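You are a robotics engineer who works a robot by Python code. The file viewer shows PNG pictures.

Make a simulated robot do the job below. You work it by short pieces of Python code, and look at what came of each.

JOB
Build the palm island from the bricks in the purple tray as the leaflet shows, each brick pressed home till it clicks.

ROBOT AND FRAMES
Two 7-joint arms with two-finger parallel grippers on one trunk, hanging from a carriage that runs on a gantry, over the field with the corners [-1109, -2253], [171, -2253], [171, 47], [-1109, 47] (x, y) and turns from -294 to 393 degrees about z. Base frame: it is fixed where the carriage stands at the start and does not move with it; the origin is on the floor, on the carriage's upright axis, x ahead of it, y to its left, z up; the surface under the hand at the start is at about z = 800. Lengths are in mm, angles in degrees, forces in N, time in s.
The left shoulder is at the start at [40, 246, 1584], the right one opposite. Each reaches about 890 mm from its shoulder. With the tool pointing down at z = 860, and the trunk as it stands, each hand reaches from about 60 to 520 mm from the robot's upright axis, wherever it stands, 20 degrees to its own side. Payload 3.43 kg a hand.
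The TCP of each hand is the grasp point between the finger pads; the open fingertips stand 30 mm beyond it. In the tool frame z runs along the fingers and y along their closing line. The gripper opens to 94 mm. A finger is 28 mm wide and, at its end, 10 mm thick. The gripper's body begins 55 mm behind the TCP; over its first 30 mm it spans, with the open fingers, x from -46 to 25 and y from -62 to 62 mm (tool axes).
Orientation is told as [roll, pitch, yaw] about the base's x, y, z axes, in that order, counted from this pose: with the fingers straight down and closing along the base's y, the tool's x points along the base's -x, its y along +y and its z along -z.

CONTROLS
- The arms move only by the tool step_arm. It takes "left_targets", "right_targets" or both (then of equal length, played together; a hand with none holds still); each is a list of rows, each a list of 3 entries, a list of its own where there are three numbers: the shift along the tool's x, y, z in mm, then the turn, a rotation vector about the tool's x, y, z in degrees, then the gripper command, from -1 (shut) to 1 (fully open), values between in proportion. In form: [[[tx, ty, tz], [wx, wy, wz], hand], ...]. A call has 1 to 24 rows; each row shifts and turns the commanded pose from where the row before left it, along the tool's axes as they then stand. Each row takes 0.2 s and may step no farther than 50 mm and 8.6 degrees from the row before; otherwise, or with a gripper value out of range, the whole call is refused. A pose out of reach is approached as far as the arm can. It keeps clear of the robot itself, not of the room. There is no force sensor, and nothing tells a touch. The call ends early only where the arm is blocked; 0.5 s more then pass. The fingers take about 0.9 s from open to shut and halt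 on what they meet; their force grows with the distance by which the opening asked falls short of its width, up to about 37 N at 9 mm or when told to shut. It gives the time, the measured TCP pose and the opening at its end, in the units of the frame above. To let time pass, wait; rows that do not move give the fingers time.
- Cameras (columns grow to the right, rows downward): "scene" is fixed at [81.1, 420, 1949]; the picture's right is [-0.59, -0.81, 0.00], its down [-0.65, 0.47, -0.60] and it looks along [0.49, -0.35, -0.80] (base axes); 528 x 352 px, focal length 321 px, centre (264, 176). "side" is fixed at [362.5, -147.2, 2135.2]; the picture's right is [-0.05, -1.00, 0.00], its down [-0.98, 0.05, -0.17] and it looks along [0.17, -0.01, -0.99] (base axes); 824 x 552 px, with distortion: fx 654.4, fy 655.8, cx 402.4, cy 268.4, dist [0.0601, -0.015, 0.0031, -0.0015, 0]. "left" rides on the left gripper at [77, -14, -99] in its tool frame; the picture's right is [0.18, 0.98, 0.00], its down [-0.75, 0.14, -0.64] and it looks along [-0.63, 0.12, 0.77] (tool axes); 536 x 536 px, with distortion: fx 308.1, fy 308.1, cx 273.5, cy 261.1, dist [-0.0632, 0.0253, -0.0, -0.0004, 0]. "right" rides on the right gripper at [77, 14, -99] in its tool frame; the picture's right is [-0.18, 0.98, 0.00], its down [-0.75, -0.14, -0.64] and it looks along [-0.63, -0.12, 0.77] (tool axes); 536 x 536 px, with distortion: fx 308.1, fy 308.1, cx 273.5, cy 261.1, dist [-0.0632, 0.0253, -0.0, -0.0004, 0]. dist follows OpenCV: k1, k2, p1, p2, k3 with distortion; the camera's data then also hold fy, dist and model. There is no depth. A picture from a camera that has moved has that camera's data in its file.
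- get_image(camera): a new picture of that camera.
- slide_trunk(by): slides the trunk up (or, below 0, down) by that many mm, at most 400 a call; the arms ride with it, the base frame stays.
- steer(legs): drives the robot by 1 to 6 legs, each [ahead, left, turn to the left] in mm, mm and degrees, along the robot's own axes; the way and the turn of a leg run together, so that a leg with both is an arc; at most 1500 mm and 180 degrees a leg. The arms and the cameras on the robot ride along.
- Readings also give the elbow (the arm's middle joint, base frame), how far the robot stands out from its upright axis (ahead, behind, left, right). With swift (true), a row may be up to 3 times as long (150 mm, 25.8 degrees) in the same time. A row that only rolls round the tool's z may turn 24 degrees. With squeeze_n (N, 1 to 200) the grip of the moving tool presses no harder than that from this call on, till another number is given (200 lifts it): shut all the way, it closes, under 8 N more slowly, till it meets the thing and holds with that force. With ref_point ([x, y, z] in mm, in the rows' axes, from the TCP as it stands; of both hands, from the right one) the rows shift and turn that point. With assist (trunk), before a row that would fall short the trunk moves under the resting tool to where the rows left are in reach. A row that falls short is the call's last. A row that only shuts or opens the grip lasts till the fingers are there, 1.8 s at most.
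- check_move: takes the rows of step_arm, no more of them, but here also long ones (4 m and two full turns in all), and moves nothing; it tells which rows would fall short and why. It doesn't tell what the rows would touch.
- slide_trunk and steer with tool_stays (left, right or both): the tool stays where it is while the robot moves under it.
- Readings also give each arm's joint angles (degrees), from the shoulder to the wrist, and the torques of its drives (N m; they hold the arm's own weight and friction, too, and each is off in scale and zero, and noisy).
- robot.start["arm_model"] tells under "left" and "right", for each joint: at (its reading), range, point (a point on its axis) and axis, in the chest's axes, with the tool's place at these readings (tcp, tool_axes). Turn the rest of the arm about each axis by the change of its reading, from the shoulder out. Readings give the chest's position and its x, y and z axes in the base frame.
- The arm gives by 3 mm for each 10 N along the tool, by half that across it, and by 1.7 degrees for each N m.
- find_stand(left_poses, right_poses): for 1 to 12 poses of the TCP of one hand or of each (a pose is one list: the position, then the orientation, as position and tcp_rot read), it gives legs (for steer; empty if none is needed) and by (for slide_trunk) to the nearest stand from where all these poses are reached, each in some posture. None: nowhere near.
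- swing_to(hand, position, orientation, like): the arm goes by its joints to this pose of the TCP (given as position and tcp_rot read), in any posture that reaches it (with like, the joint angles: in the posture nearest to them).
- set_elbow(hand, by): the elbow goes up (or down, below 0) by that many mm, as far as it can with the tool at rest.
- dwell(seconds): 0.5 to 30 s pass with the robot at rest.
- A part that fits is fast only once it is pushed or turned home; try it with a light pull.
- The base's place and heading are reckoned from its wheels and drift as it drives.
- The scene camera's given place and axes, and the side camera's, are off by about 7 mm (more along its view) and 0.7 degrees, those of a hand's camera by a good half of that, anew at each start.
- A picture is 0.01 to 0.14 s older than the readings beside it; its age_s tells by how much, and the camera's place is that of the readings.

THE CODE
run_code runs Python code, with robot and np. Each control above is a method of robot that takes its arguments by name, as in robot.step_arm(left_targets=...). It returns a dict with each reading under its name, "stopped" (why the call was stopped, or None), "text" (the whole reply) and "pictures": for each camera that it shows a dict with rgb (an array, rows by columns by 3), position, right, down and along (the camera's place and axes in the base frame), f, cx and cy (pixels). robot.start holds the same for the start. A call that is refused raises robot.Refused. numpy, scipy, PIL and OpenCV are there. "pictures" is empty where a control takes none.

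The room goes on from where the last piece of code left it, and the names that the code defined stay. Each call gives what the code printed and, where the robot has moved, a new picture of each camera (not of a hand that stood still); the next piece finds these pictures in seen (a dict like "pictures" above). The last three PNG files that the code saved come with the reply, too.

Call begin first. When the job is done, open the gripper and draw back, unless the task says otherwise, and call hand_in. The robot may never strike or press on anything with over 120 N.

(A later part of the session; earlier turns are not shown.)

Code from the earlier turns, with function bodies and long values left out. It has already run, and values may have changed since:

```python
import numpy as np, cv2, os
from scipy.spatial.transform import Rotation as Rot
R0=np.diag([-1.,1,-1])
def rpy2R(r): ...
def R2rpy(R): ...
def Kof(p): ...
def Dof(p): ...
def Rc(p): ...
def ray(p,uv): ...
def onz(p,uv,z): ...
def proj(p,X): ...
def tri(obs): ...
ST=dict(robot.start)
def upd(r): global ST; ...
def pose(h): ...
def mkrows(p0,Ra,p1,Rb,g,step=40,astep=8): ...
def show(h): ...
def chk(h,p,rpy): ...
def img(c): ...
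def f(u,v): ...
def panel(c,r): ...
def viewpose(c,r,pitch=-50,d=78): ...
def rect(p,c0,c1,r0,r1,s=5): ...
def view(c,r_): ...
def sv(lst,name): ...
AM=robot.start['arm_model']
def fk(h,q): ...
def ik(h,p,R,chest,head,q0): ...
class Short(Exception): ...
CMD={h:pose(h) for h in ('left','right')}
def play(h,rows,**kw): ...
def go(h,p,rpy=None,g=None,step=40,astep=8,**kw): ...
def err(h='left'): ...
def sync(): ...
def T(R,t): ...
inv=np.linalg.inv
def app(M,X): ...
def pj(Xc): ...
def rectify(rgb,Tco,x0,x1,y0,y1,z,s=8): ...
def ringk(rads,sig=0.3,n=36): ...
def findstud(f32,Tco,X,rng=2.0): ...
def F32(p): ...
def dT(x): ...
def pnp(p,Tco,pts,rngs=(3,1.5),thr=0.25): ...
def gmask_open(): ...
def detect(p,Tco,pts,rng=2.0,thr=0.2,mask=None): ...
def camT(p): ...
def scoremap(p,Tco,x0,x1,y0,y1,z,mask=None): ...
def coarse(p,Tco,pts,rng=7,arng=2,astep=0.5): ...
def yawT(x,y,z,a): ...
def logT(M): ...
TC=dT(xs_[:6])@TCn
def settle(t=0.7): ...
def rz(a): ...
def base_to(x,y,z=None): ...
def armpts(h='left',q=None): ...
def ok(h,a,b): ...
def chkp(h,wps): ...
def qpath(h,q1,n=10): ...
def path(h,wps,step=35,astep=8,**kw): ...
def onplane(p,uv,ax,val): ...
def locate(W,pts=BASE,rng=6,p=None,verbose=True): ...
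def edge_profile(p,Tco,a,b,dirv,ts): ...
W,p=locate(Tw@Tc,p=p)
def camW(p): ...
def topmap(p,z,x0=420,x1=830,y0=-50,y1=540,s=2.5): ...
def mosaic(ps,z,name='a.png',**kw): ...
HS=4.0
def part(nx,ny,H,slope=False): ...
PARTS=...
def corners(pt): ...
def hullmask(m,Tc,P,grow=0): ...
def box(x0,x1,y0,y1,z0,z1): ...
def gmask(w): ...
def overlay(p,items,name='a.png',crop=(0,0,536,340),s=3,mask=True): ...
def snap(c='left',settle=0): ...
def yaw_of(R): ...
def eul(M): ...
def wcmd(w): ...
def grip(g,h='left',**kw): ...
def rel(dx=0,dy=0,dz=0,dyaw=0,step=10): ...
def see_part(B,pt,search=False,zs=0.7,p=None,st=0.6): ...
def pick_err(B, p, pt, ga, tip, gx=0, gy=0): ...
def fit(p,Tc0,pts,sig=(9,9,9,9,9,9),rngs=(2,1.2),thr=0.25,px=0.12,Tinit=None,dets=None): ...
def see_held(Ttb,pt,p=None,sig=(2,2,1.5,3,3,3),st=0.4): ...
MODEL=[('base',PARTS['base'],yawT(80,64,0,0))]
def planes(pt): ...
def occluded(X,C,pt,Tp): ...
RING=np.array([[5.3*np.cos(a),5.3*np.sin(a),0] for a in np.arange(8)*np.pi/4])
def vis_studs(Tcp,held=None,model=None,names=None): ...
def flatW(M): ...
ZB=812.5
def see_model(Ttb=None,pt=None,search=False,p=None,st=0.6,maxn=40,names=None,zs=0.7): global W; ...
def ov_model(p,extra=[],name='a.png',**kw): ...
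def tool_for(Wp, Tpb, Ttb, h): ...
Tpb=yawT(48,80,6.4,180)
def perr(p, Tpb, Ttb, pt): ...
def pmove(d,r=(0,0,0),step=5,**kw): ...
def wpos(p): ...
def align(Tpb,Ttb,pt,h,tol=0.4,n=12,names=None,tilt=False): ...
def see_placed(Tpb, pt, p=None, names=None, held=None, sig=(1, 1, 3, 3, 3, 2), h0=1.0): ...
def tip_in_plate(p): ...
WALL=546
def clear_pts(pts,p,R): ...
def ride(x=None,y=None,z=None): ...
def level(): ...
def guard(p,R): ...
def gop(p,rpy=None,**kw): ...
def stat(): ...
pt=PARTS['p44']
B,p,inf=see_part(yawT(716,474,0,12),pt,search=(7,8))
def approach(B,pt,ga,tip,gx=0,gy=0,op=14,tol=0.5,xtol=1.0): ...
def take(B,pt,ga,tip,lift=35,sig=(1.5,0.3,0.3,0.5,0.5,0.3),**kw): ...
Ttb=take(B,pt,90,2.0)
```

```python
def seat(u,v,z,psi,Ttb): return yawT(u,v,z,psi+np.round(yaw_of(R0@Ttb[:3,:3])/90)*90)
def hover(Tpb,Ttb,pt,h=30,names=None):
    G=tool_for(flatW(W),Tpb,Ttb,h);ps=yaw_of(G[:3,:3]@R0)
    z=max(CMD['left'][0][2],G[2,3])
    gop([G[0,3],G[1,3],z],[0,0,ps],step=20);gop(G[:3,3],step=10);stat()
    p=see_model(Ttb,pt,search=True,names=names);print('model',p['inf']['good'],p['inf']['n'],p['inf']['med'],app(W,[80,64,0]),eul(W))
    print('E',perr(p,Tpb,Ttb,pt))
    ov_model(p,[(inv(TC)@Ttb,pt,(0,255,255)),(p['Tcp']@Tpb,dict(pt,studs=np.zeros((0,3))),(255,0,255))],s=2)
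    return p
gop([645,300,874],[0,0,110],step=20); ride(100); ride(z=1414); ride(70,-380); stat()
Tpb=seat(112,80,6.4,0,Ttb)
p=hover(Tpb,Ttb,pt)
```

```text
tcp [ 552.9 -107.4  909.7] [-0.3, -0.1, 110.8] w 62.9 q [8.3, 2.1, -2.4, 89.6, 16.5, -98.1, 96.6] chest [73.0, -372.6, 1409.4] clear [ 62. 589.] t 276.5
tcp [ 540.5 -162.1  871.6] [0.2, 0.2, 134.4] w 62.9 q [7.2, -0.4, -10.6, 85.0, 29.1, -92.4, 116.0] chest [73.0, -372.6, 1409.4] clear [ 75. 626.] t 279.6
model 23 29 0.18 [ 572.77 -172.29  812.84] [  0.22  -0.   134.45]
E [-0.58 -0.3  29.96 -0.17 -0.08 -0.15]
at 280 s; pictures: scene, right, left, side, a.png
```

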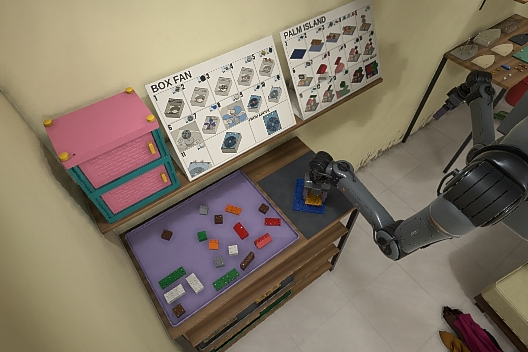

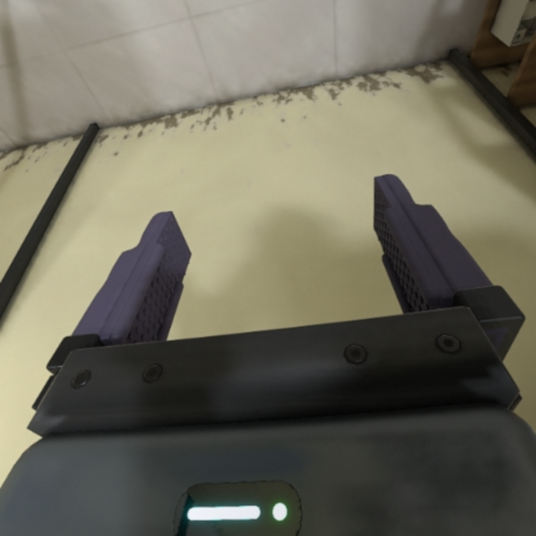

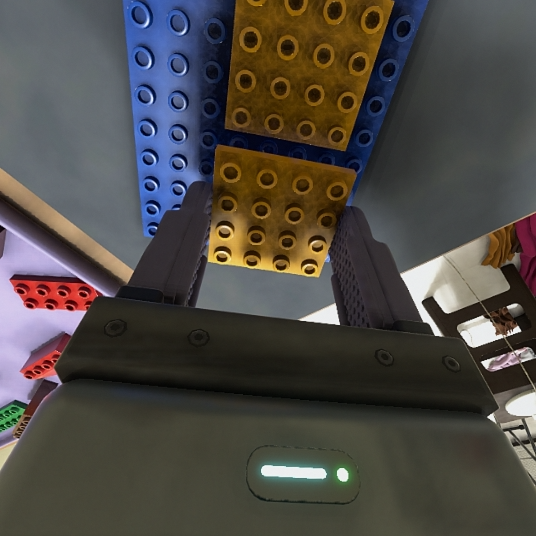

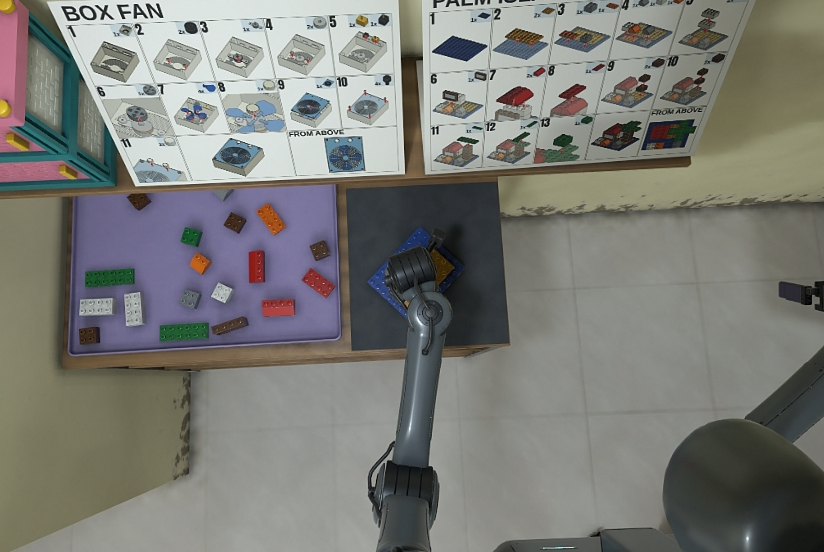

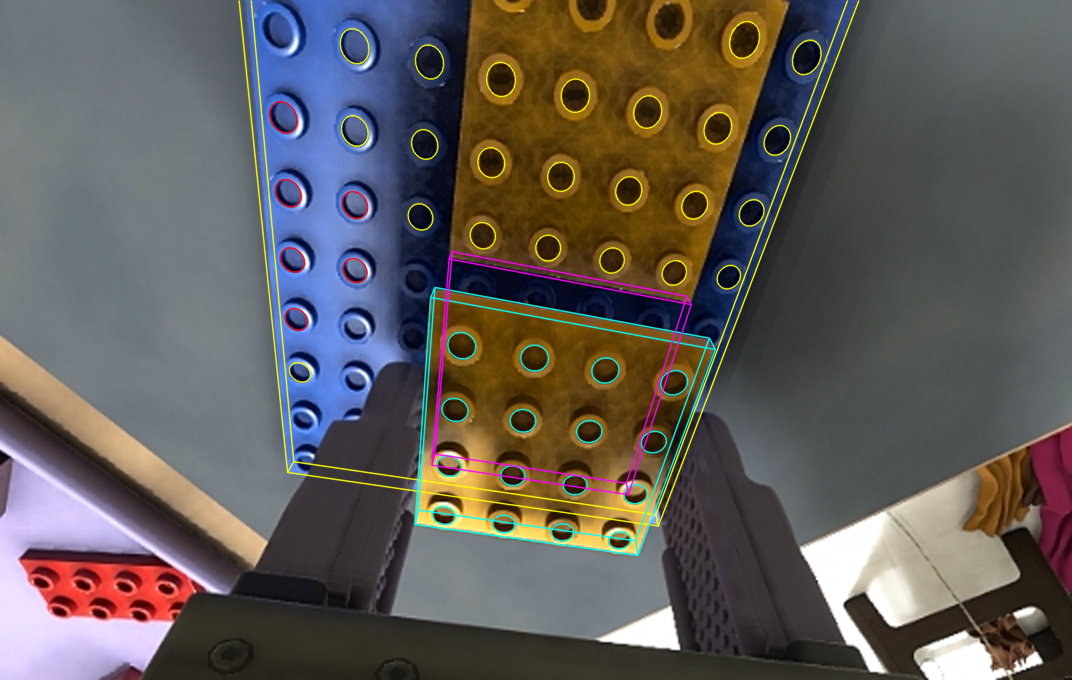

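```python
def align(Tpb,Ttb,pt,h,off=(0,0),tol=0.5,n=10,names=None,ztol=0.8):
    for i in range(n+1):
        p=see_model(Ttb,pt,maxn=24,names=names);E=perr(p,Tpb,Ttb,pt)
        d=np.array([off[0]-E[0],off[1]-E[1],h-E[2]])
        print(' al',E,p['inf']['good'],p['inf']['n'])
        if i==n or(np.hypot(*d[:2])<tol+0.03*i and abs(d[2])<ztol and abs(E[5])<0.5): return p,E
        g=1 if np.linalg.norm(d)>2.5 else 0.6
        tl=-E[3:5]*0.7*(np.abs(E[3:5])>0.45)
        pmove(d*g,[tl[0],tl[1],-E[5]*g],step=4)
def tq(): return ST['left_joint torques'][3]
def engage(Tpb,Ttb,pt,names=None,dmax=6,step=1.3,hsig=(1,0.5,1,1,1,0.5)):
    # lower until the arm is deflected by dmax, or the brick is home
    p=see_model(Ttb,pt,maxn=24,names=names);E=perr(p,Tpb,Ttb,pt);z0=CMD['left'][0][2]-E[2];t0=tq()
    for i in range(16):
        st=step if i<2 or E[2]>4.3 else 2.5
        pmove([0,0,-st],step=2);p=see_model(Ttb,pt,maxn=24,names=names)
        Tc,inf=fit(p,inv(TC)@Ttb,pt['studs'],sig=hsig,rngs=(2.5,));p['Tcb']=Tc
        E0=perr(p,Tpb,Ttb,pt);E=perr(p,Tpb,TC@Tc,pt);defl=E0[2]-(CMD['left'][0][2]-z0)
        print(' en',E,'hand h %.2f defl %.1f tq %.1f'%(E0[2],defl,tq()-t0),p['inf']['good'],inf['good'])
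        if defl>2.5 and E0[2]>3.9 and np.hypot(*E[:2])>0.6: raise Short('resting off its studs')
        if defl>dmax: break
    return p,E,defl
p,E=align(Tpb,Ttb,pt,9,off=(1.0,0),tol=0.6)
p,E=align(Tpb,Ttb,pt,5.4,off=(0.5,0),tol=0.6)
p,E,defl=engage(Tpb,Ttb,pt,dmax=5)
```

```text
al [-0.6  -0.33 29.99 -0.15  0.02 -0.17] 17 20
 al [ 1.5  -1.16  9.45 -0.05 -0.04 -0.16] 21 21
 al [ 1.4  -0.16  9.26 -0.12  0.06  0.33] 21 21
 al [ 1.35 -0.16  9.34 -0.09  0.04  0.33] 19 22
 al [-0.39  0.75  5.35 -0.12 -0.02 -0.18] 18 21
 al [ 0.23  0.83  5.99 -0.12 -0.07 -0.19] 18 20
 al [ 0.3  -0.08  4.99 -0.12 -0.03 -0.18] 18 19
 en [ 1.26 -0.83  4.15 -0.2   0.2  -0.13] hand h 4.15 defl 0.5 tq -1.2 19 14
 en [ 1.11 -0.77  4.17 -0.22  0.21 -0.13] hand h 4.15 defl 1.8 tq -1.5 19 14
 en [ 0.54 -1.14  4.14 -0.09  0.19 -0.18] hand h 4.11 defl 4.3 tq -3.9 19 14
Traceback (most recent call last):
  File "code60", line 26, in <module>
    p,E,defl=engage(Tpb,Ttb,pt,dmax=5)
             ~~~~~~^^^^^^^^^^^^^^^^^^^
  File "code60", line 21, in engage
    if defl>2.5 and E0[2]>3.9 and np.hypot(*E[:2])>0.6: raise Short('resting off its studs')
                                                        ^^^^^^^^^^^^^^^^^^^^^^^^^^^^^^^^^^^^
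Short: resting off its studs
at 293 s; pictures: scene, left, side
```

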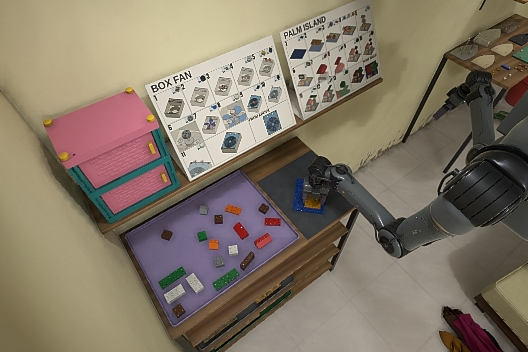

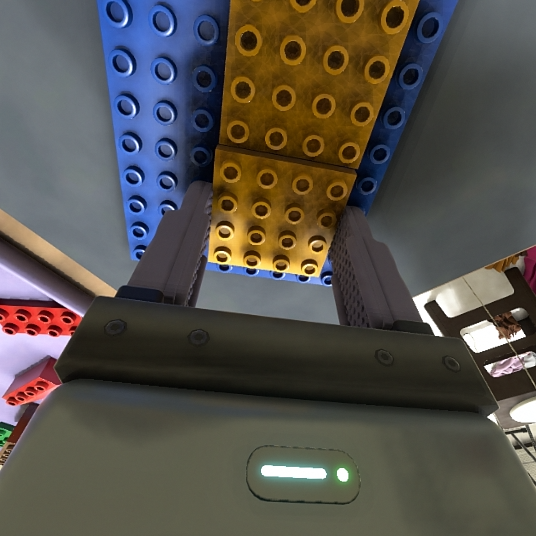

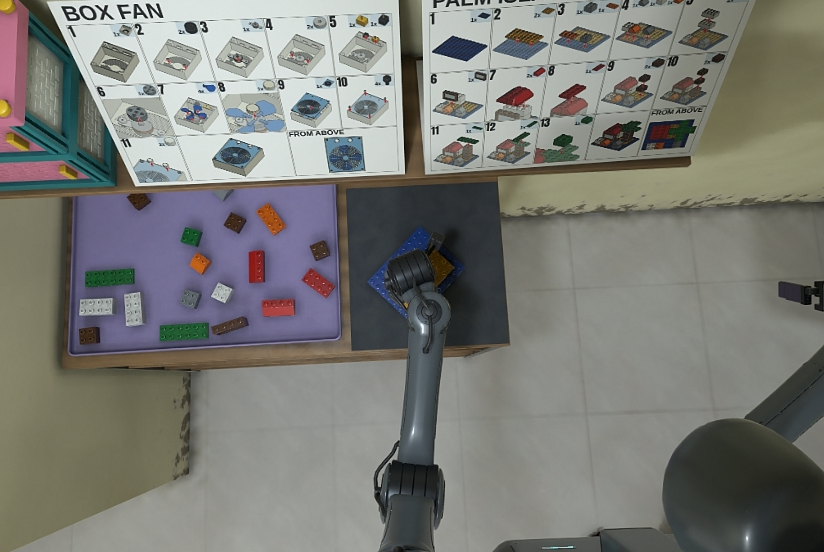

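```python
def engage(Tpb,Ttb,pt,names=None,dmax=6,hsig=(1,0.5,1,1,1,0.5),defl0=0,home_extra=None):
    p=see_model(Ttb,pt,maxn=24,names=names);E=E0=perr(p,Tpb,Ttb,pt);z0=CMD['left'][0][2]-E[2]+defl0;t0=tq();defl=defl0
    for i in range(24):
        lat=np.hypot(*E[:2])
        if E0[2]>3.9:
            tgt=min(E0[2]-1.0,3.3) if lat<0.6 else max(E0[2]-0.5,3.6)
            dz=(z0+tgt)-CMD['left'][0][2]
            if lat<0.6 and defl>0.5: dz=-1.2
            pmove([-0.7*E[0]*(lat>0.35),-0.7*E[1]*(lat>0.35),dz],[0,0,-0.6*E[5]*(abs(E[5])>0.45)],step=2)
        else: pmove([0,0,-min(2.5,max(1.0,dmax+0.3-defl))],step=2)
        p=see_model(Ttb,pt,maxn=24,names=names)
        Tc,inf=fit(p,inv(TC)@Ttb,pt['studs'],sig=hsig,rngs=(2.5,));p['Tcb']=Tc
        E0=perr(p,Tpb,Ttb,pt);E=perr(p,Tpb,TC@Tc,pt);defl=E0[2]-(CMD['left'][0][2]-z0)
        print(' en',E,'hand h %.2f defl %.1f tq %.1f'%(E0[2],defl,tq()-t0),p['inf']['good'],inf['good'])
        if defl>4 and E0[2]>3.9: raise Short('not entering')
        if defl>dmax: break
        if home_extra is not None and E0[2]<0.35:
            dmax=min(dmax,defl+home_extra);home_extra=None
    return p,E,defl
pmove([0,0,3.6],step=2)
p,E,defl=engage(Tpb,Ttb,pt,dmax=5,defl0=0.7)
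```

```text
en [ 0.94 -0.65  4.11 -0.27  0.29 -0.1 ] hand h 4.07 defl 0.5 tq 0.2 18 14
 en [-0.03 -0.05  3.56 -0.17  0.12 -0.05] hand h 3.51 defl -0.1 tq 0.8 20 14
 en [-0.05 -0.06  3.45 -0.2   0.09 -0.06] hand h 3.42 defl 2.3 tq 0.1 19 14
 en [-0.05 -0.07  3.37 -0.17  0.03 -0.05] hand h 3.34 defl 4.7 tq -1.5 19 14
 en [-0.05 -0.07  3.28 -0.25  0.01 -0.06] hand h 3.26 defl 5.7 tq -2.6 19 14
at 300 s; pictures: scene, side
```

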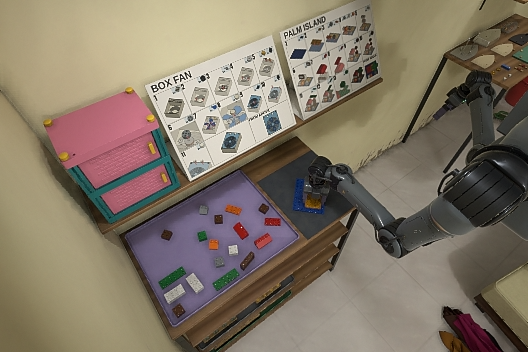

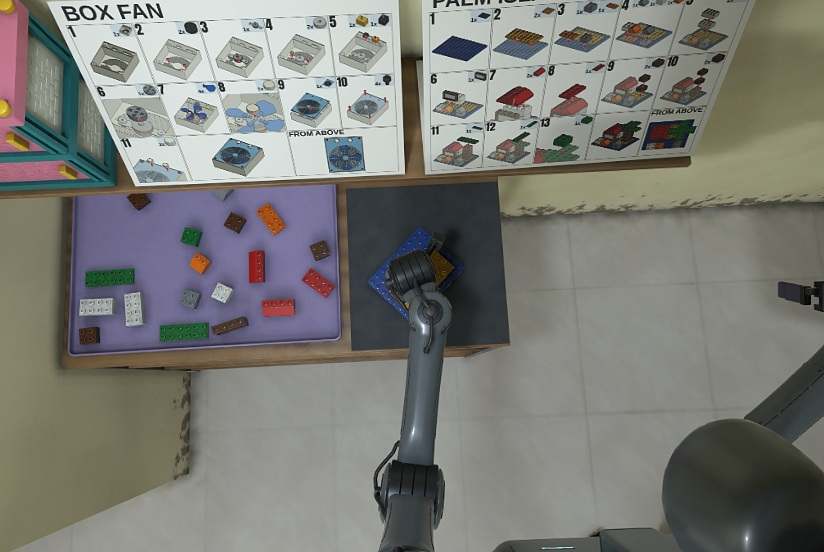

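```python
def release(defl,up,op=8):
    w=ST['left_gripper_width']
    pmove([0,0,max(0,defl-1.0)],step=3); settle(0.5)
    grip(wcmd(w+1.2+op)); pmove([0,0,up],step=4)
def with_new(Tpb,pt,names=None,**kw):
    MODEL.append(('new',pt,Tpb))
    try: return see_model(names=[m[0] for m in MODEL[:-1]] if names is None else names,**kw)
    finally: MODEL.pop()
def top_press(Tpb,pt,h,at=None,w=7,dmax=24,extra=5,names=None,up=14,ztop=None):
    at=Tpb[:2,3] if at is None else at; zt=Tpb[2,3] if ztop is None else ztop
    grip(wcmd(w) if w>0 else -1)
    for k in range(4):
        p=with_new(Tpb,pt,names,maxn=24);tp=tip_in_plate(p);d=np.array([at[0]-tp[0],at[1]-tp[1],zt+h+2.0-tp[2]])
        if np.hypot(*d[:2])<1.0 and abs(d[2])<1.2: break
        if np.hypot(*d[:2])>3: pmove([d[0],d[1],max(0,d[2])],step=6);d[:2]=0;d[2]=min(0,d[2])
        pmove(d,step=3)
    z0=CMD['left'][0][2]-tp[2];t0=tq();defl=0;hh=tp[2]-zt
    for i in range(14):
        pmove([0,0,-min(4 if defl<9 else 3,max(1.0,dmax+0.3-defl))],step=2);p=with_new(Tpb,pt,names,maxn=24);tp=tip_in_plate(p);defl=tp[2]-(CMD['left'][0][2]-z0);hh=tp[2]-zt
        print(' pr tip',tp[:2],'h %.2f defl %.1f tq %.1f'%(hh,defl,tq()-t0),p['inf']['good'])
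        if hh<0.6 and extra is not None: dmax=min(dmax,defl+extra);extra=None
        if defl>dmax: break
    pmove([0,0,defl+up],step=5)
    return hh
release(defl,15)
p,E=see_placed(Tpb,pt,h0=3)
top_press(Tpb,pt,E[2]); grip(1)
p,E=see_placed(Tpb,pt,h0=0)
ov_model(p,[(p['Tcb'],pt,(0,255,255))],crop=(100,0,460,300),s=3);
```

```text
placed [-0.03 -0.04  3.41 -0.05  0.   -0.06] 16 16 sd [0.12 0.12 0.13] ref 24
 pr tip [112.56  80.19] h 3.62 defl 1.9 tq -1.7 23
 pr tip [112.54  80.14] h 3.51 defl 5.8 tq -4.7 22
 pr tip [112.5   80.08] h 3.34 defl 9.6 tq -7.9 21
 pr tip [112.48  80.07] h 3.19 defl 12.5 tq -9.2 21
 pr tip [112.46  80.05] h 0.94 defl 13.2 tq -9.8 21
 pr tip [112.46  80.05] h 0.89 defl 16.2 tq -11.4 22
 pr tip [112.55  80.1 ] h 0.36 defl 18.7 tq -14.4 22
STOPPED: stopped in row 2 (left hand): the arm was blocked; the commanded pose is now the measured one
time: 316.4
left_position: [539.2, -164.9, 849.9]
left_tcp_rot: [0.2, -0.2, 134.4]
left_gripper_width: 7.7
left_joint angles: [7.6, -2.0, -9.6, 81.0, 30.2, -88.9, 114.1]
left_joint torques: [12.71, -2.38, -0.29, 9.92, -0.02, 0.14, -0.07]
left_elbow: [190.8, -145.9, 1078.0]
right_position: [486.5, -880.3, 973.2]
right_tcp_rot: [-0.2, -15.0, 0.3]
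right_gripper_width: 93.8
right_joint angles: [12.1, -4.8, 49.0, 102.3, -8.8, -97.0, -40.8]
right_joint torques: [7.01, 8.37, -2.29, 9.4, -0.12, 0.24, 0.08]
right_elbow: [204.3, -615.5, 1080.0]
left joints allow a turn about the tool's z of: [360.0, -90.0]
trunk travel left (down, up): [-563.0, 218.0]
robot x, y, heading: [71.5, -373.0, -0.1]
stands out: [557.0, 94.0, 306.0, 569.0]
chest position: [73.9, -371.4, 1409.1]
chest axes: [[1.0, -0.0022, -0.0001], [0.0022, 1.0, 0.0001], [0.0001, -0.0002, 1.0]]
stopped in row 2 (left hand): the arm was blocked; the commanded pose is now the measured one
Traceback (most recent call last):
  File "code62", line 20, in top_press
    pmove([0,0,-min(4 if defl<9 else 3,max(1.0,dmax+0.3-defl))],step=2);p=with_new(Tpb,pt,names,maxn=24);tp=tip_in_plate(p);defl=tp[2]-(CMD['left'][0][2]-z0);hh=tp[2]-zt
    ~~~~~^^^^^^^^^^^^^^^^^^^^^^^^^^^^^^^^^^^^^^^^^^^^^^^^^^^^^^^^^^^^^^
  File "code49", line 10, in pmove
    return go('left',tipw+Rw@np.array(d,float)-dR@R@[0,0,32],dR@R,step=step,astep=3,**kw)
  File "code14", line 19, in go
    return play(h,mkrows(p0,Ra,p,Rb,GR[h],step,astep),**kw)
  File "code14", line 13, in play
    CMD[h]=pose(h); print(r['text']); raise Short()
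                                      ^^^^^^^^^^^^^
Short
at 316 s; pictures: scene, left, side
```

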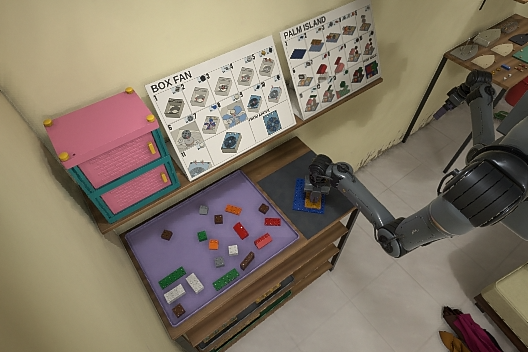

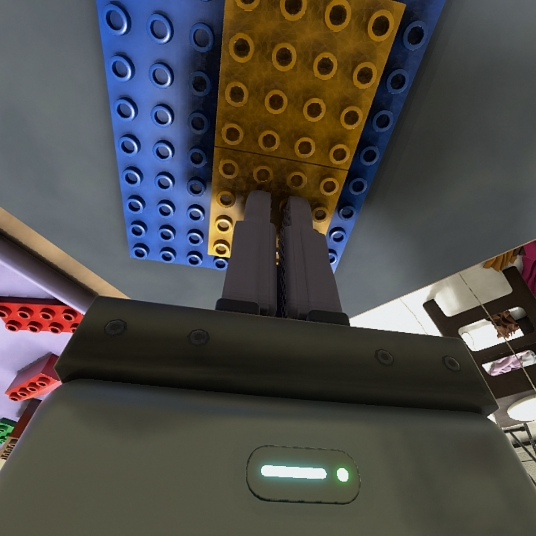

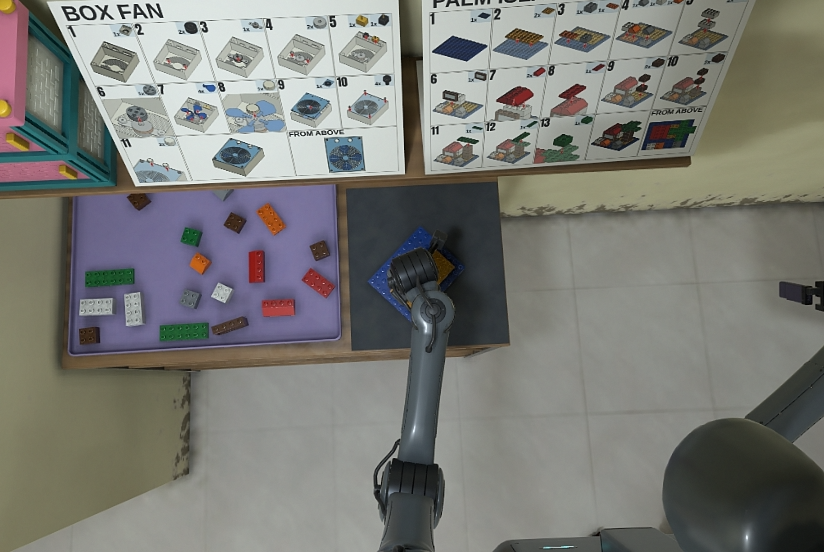

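```python
pmove([0,0,14],step=5); grip(1)
p,E=see_placed(Tpb,pt,h0=0,names=['Y1'])
p,E=see_placed(Tpb,pt,h0=0,p=p)
ov_model(p,[(p['Tcb'],pt,(0,255,255))],crop=(100,0,460,300),s=3);
```

```text
placed [-0.    0.02  0.04  0.09 -0.06  0.01] 16 16 sd [0.13 0.13 0.14] ref 13
placed [-0.09 -0.09  0.17 -0.04  0.03 -0.04] 16 16 sd [0.13 0.13 0.14] ref 27
at 320 s; pictures: scene, left, side, a.png
```

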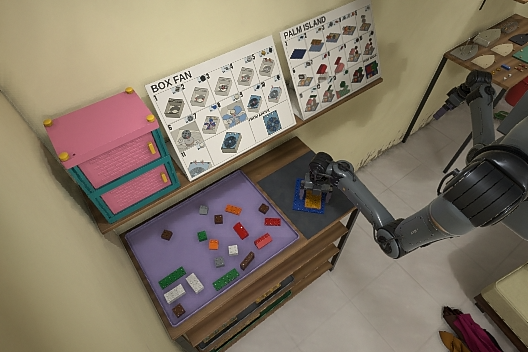

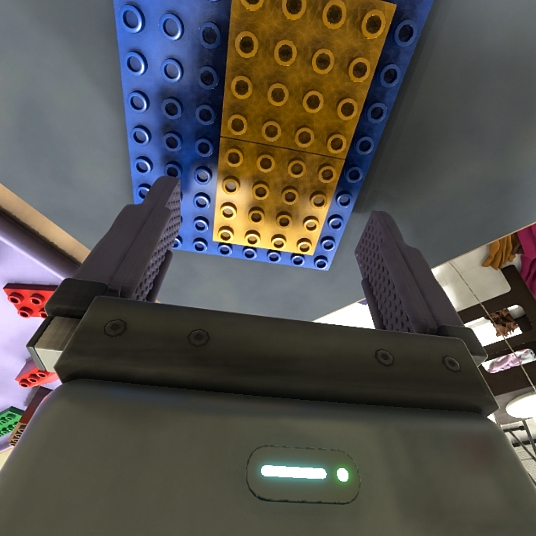

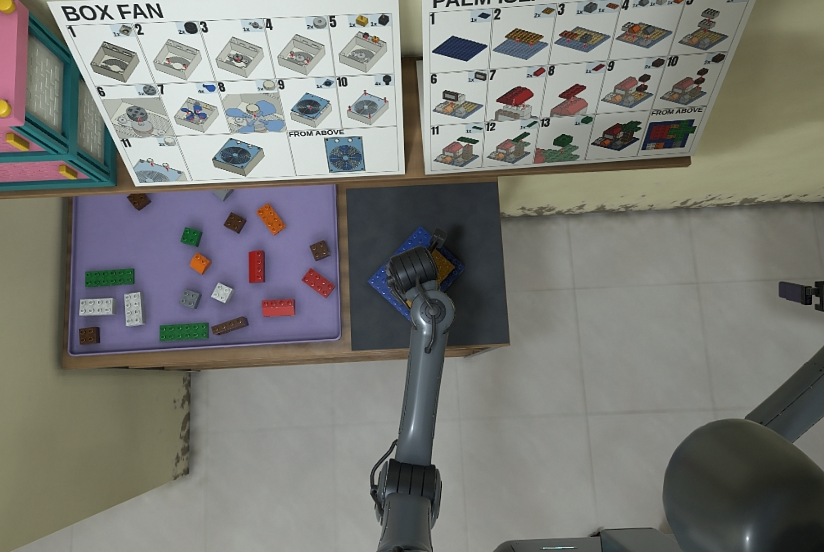

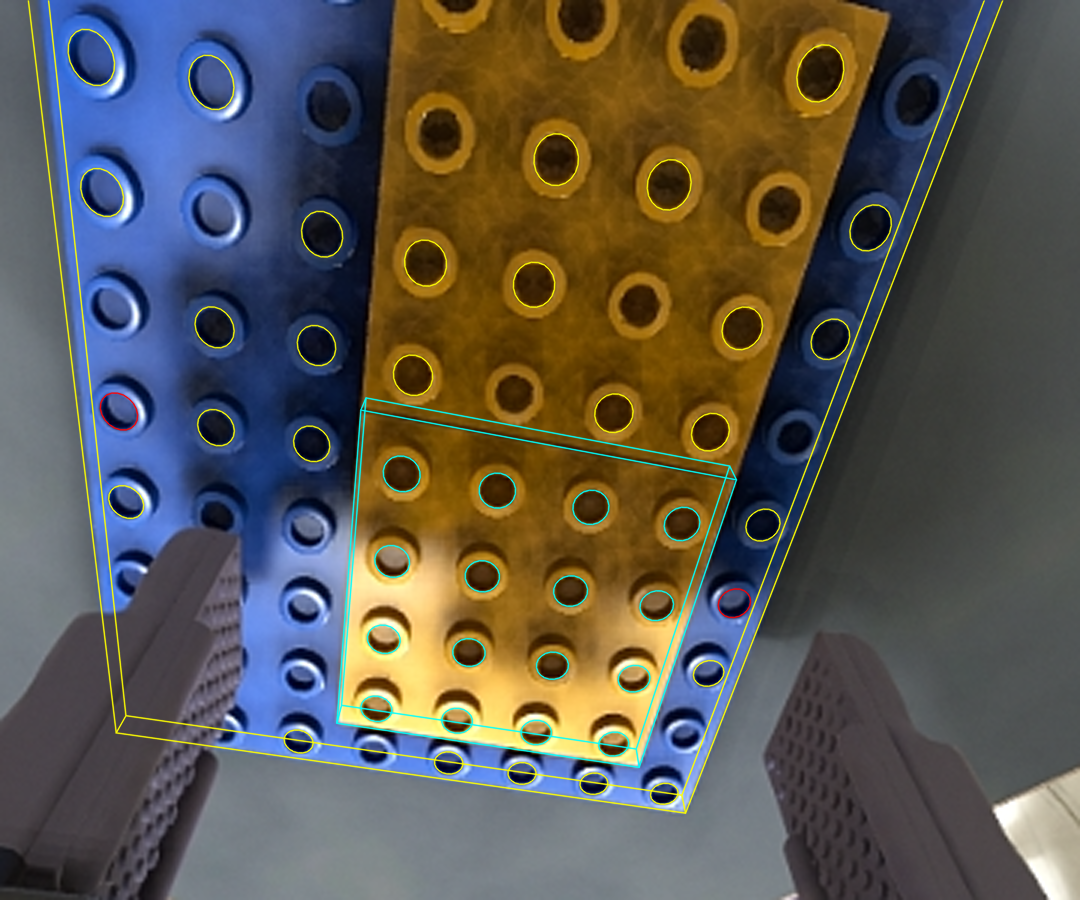

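```python
MODEL.append(('Y2',pt,Tpb))
def model_top(): return ZB+max(m[2][2,3] for m in MODEL)
def chest(): return np.array(ST['chest position'])
def turn_to(p,yaw):
    # go to p with the given tool yaw, turning the way that stays within the wrist's range
    y0=yaw_of(CMD['left'][1]@R0);p0=CMD['left'][0];n=int(np.ceil(abs(yaw-y0)/100+1e-6))
    for k in range(1,n+1): gop(p0+(np.array(p)-p0)*k/n,[0,0,y0+(yaw-y0)*k/n],step=20)
def raise_to(z):
    # bring the TCP up to z with the arm first (to 505 under the chest), then with the trunk
    p0=CMD['left'][0];za=min(z,chest()[2]-505)
    if za>p0[2]+1: gop([p0[0],p0[1],za],step=12)
    dz=z-CMD['left'][0][2]
    if dz>3: ride(z=chest()[2]+dz)
def fetch(x,y,yaw,pt,byaw,zh=876,search=(7,8),back=12):
    raise_to(max(905,model_top()+50))
    c=chest();turn_to([c[0]+485,c[1]+246,CMD['left'][0][2]],yaw)
    cx,cy=min(160,x-485),min(36,y-246)
    ride(min(cx,100),cy)
    v=np.array([x,y,0])+back*(rz(yaw)@[-1,0,0])
    if x<600:
        gop([v[0],v[1],CMD['left'][0][2]],[0,0,yaw],step=20);ride(z=chest()[2]-(CMD['left'][0][2]-zh))
    else:
        ride(z=chest()[2]-(CMD['left'][0][2]-zh));ride(cx);gop([v[0],v[1],zh],[0,0,yaw],step=20)
    stat()
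    B,p,inf=see_part(yawT(x,y,0,byaw),pt,search=search);print(B[:3,3],eul(B),inf['good'],inf['n'],inf['med'])
    overlay(p,[(p['Tcb'],pt,(0,255,255))],s=2,mask=False)
    return B
pt=PARTS['b22']
B=fetch(545,285,-20.6,pt,-20.6)
```

```text
tcp [533.6 289.2 874.3] [-0.1, -0.1, -20.7] w 93.7 q [9.5, -2.7, 12.5, 87.6, -36.0, -97.7, 2.8] chest [59.1, 23.9, 1384.3] clear [ 82. 184.] t 330.9
[544.19 284.73 826.59] [ -0.03   0.02 -21.06] 4 4 0.06
at 332 s; pictures: scene, right, left, side, a.png
```

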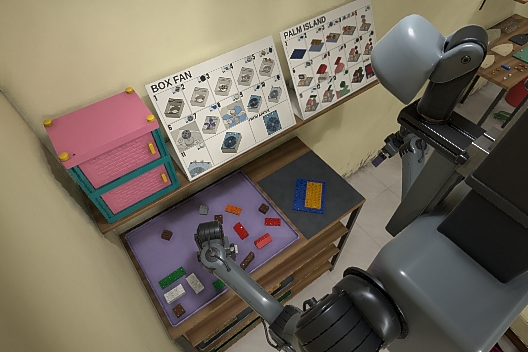

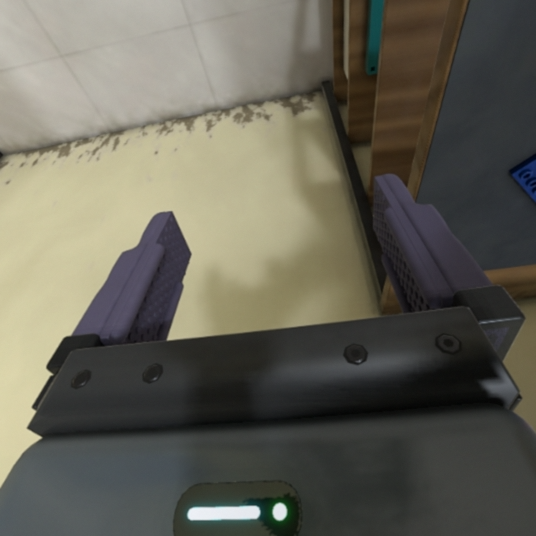

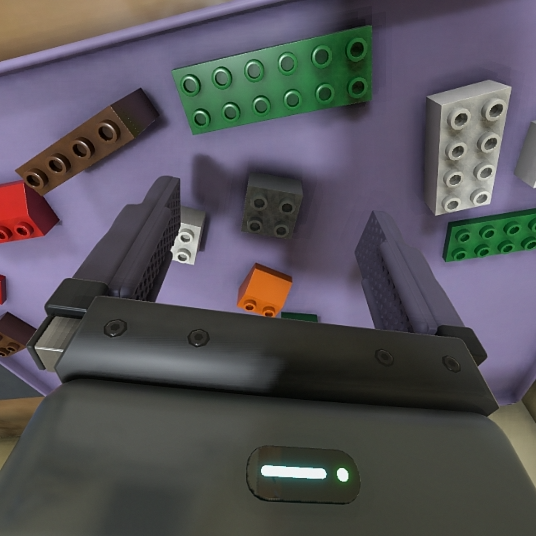

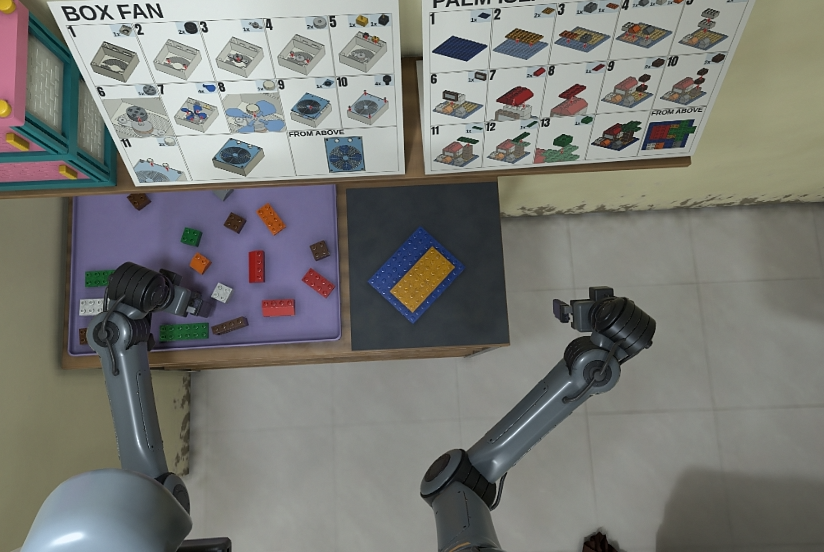

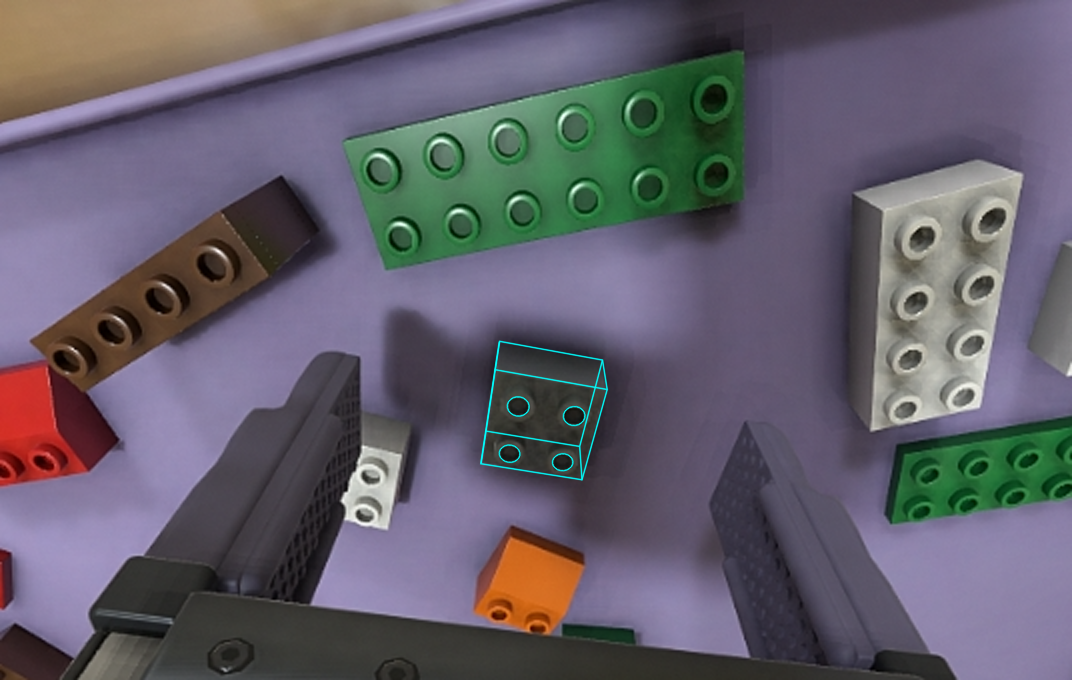

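```python
BODY=np.zeros((536,536),np.uint8);cv2.fillPoly(BODY,[np.array([[0,285],[95,292],[465,333],[536,343],[536,536],[0,536]])],1)
def finger_occ(Xt,w):
    C=TC[:3,3];o=np.zeros(len(Xt),bool)
    for s in(-1,1):
        for (xa,y1,z0,z1) in ((13.5,10.5,8,30.3),(15.5,16,-60,12)):
            lo=np.array([-xa,min(s*(w/2),s*(w/2+y1)),z0]);hi=np.array([xa,max(s*(w/2),s*(w/2+y1)),z1])
            d=C-Xt;d[np.abs(d)<1e-9]=1e-9;a=(lo-Xt)/d;b=(hi-Xt)/d
            o|=np.minimum(a,b).max(1).clip(0,None)<np.maximum(a,b).min(1).clip(None,1)
    return o
def detect(p,Tco,pts,rng=2.0,thr=0.2,mask=None):
    out=[]
    for k,X in enumerate(pts):
        Xc=app(Tco,X+RING*0.95)
        if Xc[:,2].min()<30: continue
        uv=pj(Xc)
        if uv.min()<1 or uv.max()>534: continue
        if BODY[uv[:,1].astype(int),uv[:,0].astype(int)].any() or finger_occ(app(TC,Xc),p['w']).any(): continue
        r=findstud(F32(p),Tco,X,rng)
        if r is None or r[1]<thr: continue
        out.append((k,pj(app(Tco,np.array(X)+[r[0][0],r[0][1],0])),r[1],r[0]))
    return out
Ttb=take(B,pt,0,7.0,lift=36);stat()
```

```text
tip 29.2 d [ 10.52  -4.36 -11.71] -0.29 4 4 0.05 z 803.4
 tip 10.0 d [ -0.08   0.21 -19.93] -0.21 4 4 0.03 z 803.87
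 tip 7.0 d [-0.57 -0.67 -1.93] 0.07 4 4 0.04 z 803.57
 tip 7.0 d [-0.02  0.12 -0.83] 0.13 4 4 0.07 z 803.77
 tip 7.0 d [ 0.06  0.12 -0.98] 0.21 4 4 0.1 z 803.62
 tip 7.0 d [1.09 0.11 0.64] -0.46 4 4 0.06 z 805.24
 tip 7.0 d [-0.16 -0.09 -0.61] 0.15 4 4 0.05 z 804.19
 tip 7.0 d [-0.08 -0.11  0.26] 0.22 4 4 0.06 z 804.46
before [ 0.02 -0.16 13.54]
held: pos [-0.02  0.05 13.49] rot [ 0.01 -0.24  0.2 ] w 30.3 4 4 0.1 sd [0.16 0.04 0.23 0.33 0.32 0.16]
held: pos [-0.06  0.06 13.52] rot [ 0.21 -0.17  0.2 ] w 30.3 4 4 0.1 sd [0.16 0.04 0.23 0.33 0.32 0.16]
tcp [545.2 284.6 876.4] [-0.1, -0.1, -21.3] w 30.3 q [11.2, -2.3, 11.3, 85.5, -35.1, -97.4, 2.7] chest [59.1, 23.9, 1384.3] clear [ 71. 189.] t 347.4
at 347 s; pictures: scene, left, side, a.png
```

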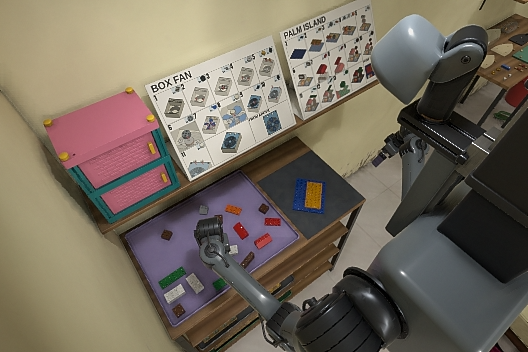

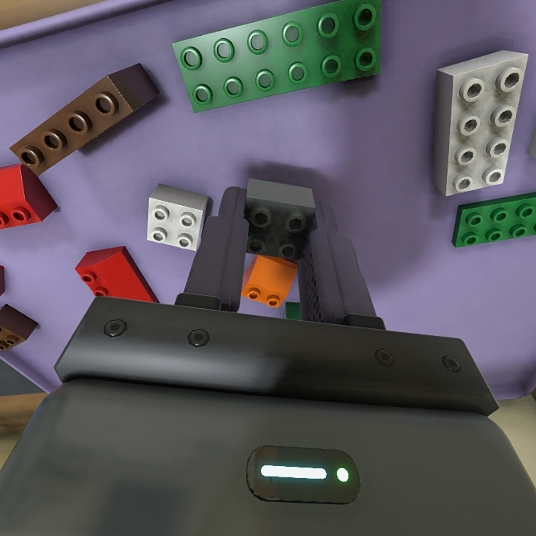

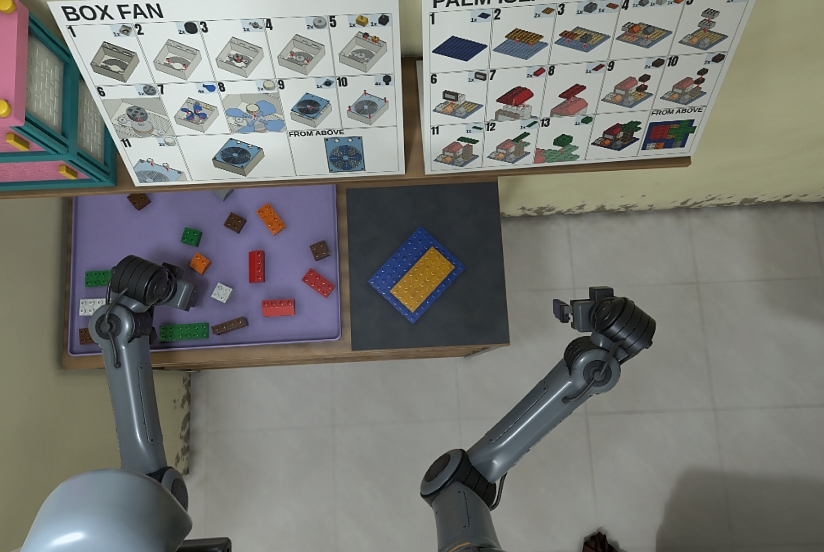

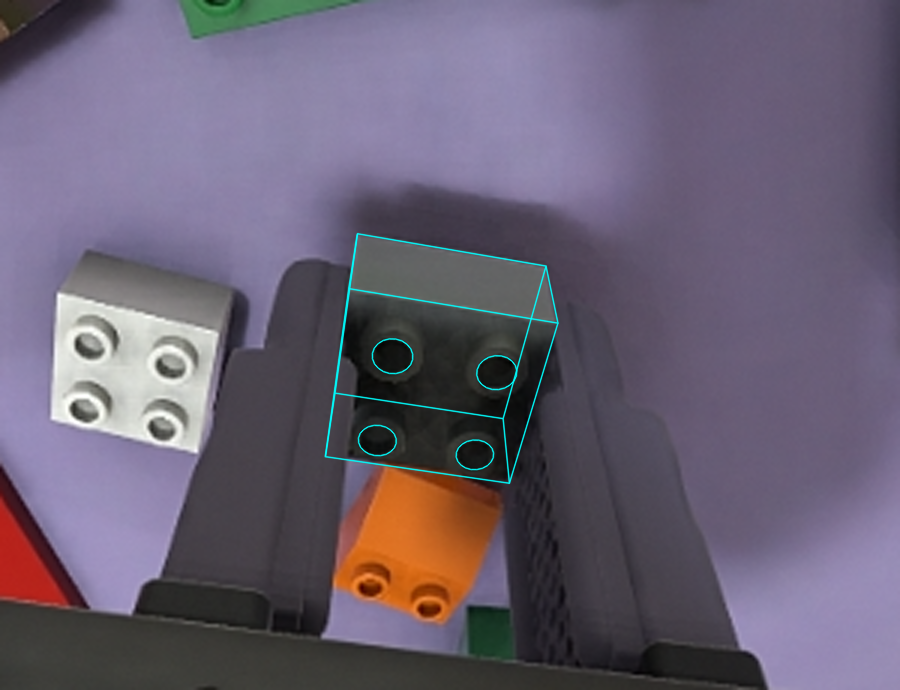

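```python
def deliver(Tpb,Ttb,pt,h=30,names=None):
    G=tool_for(flatW(W),Tpb,Ttb,h);ps=yaw_of(G[:3,:3]@R0)
    hang=app(Ttb,[0,0,-HS-pt['H']])[2]
    c=chest();p0=CMD['left'][0]
    if p0[0]>600 or p0[1]-c[1]>300:
        gop([c[0]+485,c[1]+250,p0[2]],step=20) if p0[0]>600 else None
        if CMD['left'][0][0]>595: ride(c[0]-(CMD['left'][0][0]-585))
    zs=max(hang+862,model_top()+hang+15,G[2,3])
    ride(z=chest()[2]+zs-CMD['left'][0][2])
    c=chest();turn_to([c[0]+485,c[1]+240,zs],ps)
    ride(G[0,3]-485,G[1,3]-240)
    gop([G[0,3],G[1,3],CMD['left'][0][2]],step=20)
    dz=(G[2,3]-h+555)-chest()[2]
    if dz<-8: ride(z=chest()[2]+max(dz,G[2,3]-CMD['left'][0][2]))
    return hover(Tpb,Ttb,pt,h,names)
Tpb=seat(128,16,19.2,-90,Ttb)
p=deliver(Tpb,Ttb,pt)
```

```text
tcp [ 575.8 -106.5  873.3] [0.1, 0.1, 44.1] w 30.3 q [9.5, -0.3, -0.2, 83.6, -4.5, -93.3, 48.0] chest [90.1, -349.8, 1403.6] clear [ 40. 576.] t 356.4
model 38 38 0.1 [ 573.7  -175.15  812.15] [  0.16  -0.06 134.42]
E [-0.13 -1.62 28.92 -0.23 -0.26 -0.12]
at 357 s; pictures: scene, right, left, side, a.png
```

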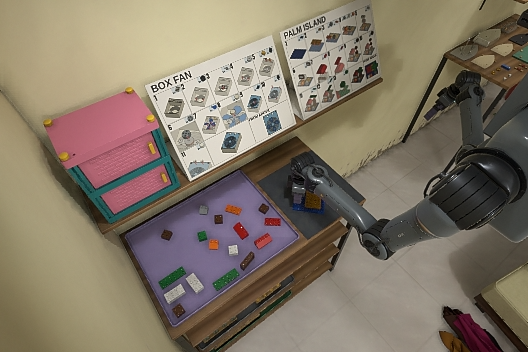

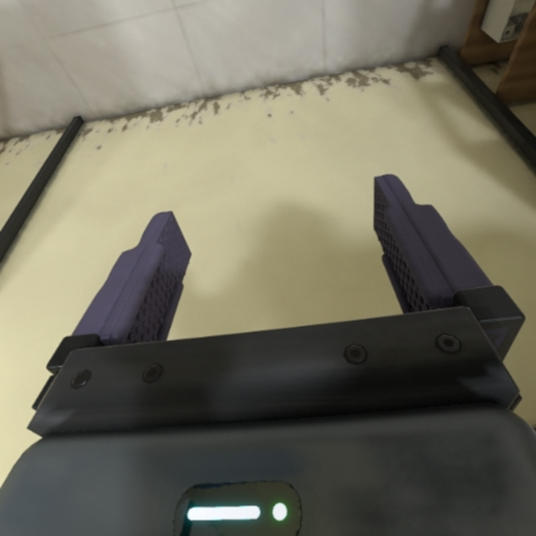

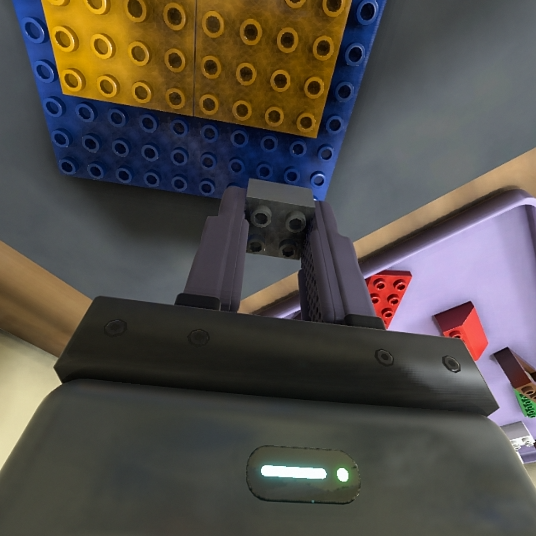

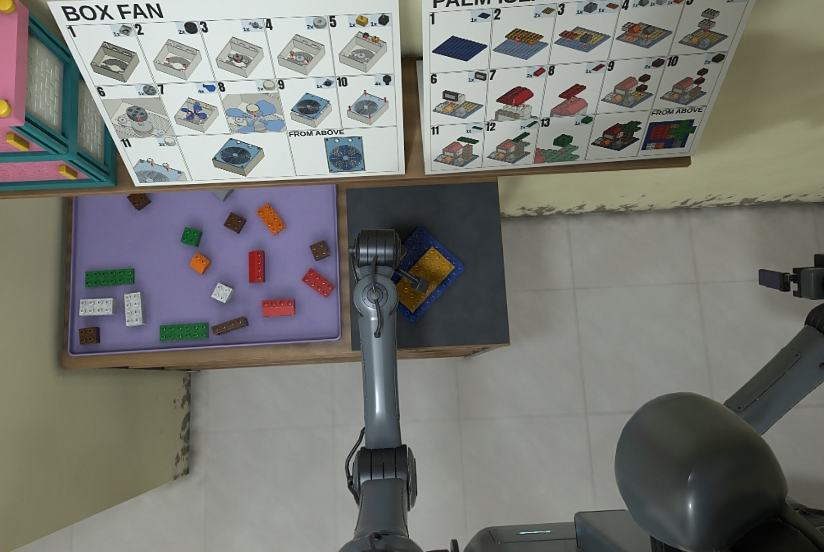

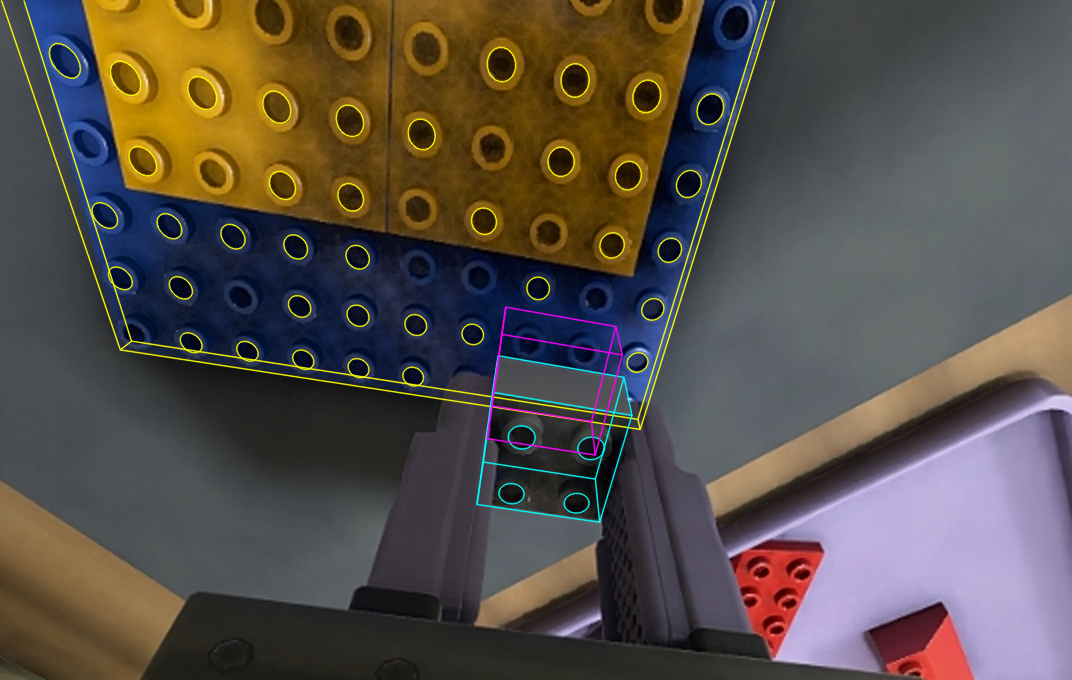

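```python
p,E=align(Tpb,Ttb,pt,5.5,tol=0.6)
p,E,defl=engage(Tpb,Ttb,pt,dmax=12,home_extra=3)
```

```text
al [-0.19 -1.52 28.88 -0.21 -0.21 -0.12] 21 21
 al [-0.36  1.3   5.65 -0.17 -0.28 -0.13] 21 21
 al [-1.2   0.16  5.57 -0.21 -0.26 -0.13] 22 22
 al [-0.22  0.34  4.51 -0.23 -0.25  0.37] 22 22
 al [ 0.82  0.5   5.51 -0.21 -0.28 -0.13] 22 22
 al [-0.21  0.3   5.48 -0.22 -0.25 -0.13] 23 23
 en [ 1.07 -0.83  3.96 -0.59 -0.46 -0.16] hand h 4.00 defl 0.7 tq 0.6 21 4
 en [-0.23  0.5   3.95 -0.57 -0.37 -0.17] hand h 3.97 defl 0.4 tq 0.2 22 4
 en [ 0.08  0.35  4.01 -0.7  -0.41 -0.13] hand h 3.99 defl 1.0 tq -0.9 22 4
 en [ 0.18 -0.46  2.86 -0.58 -0.53 -0.06] hand h 2.85 defl 1.1 tq -0.9 22 4
 en [ 0.07 -0.38  2.69 -0.42 -0.63 -0.15] hand h 2.57 defl 3.3 tq -2.3 22 4
 en [ 0.08 -0.43  0.02 -0.35 -0.54 -0.19] hand h -0.10 defl 3.1 tq -2.4 20 4
 en [ 0.1  -0.47 -0.06 -0.52 -0.58 -0.12] hand h -0.12 defl 5.6 tq -3.9 22 4
 en [ 0.11 -0.44 -0.1  -0.52 -0.44 -0.11] hand h -0.15 defl 6.6 tq -5.0 22 4
at 374 s; pictures: scene, left, side
```

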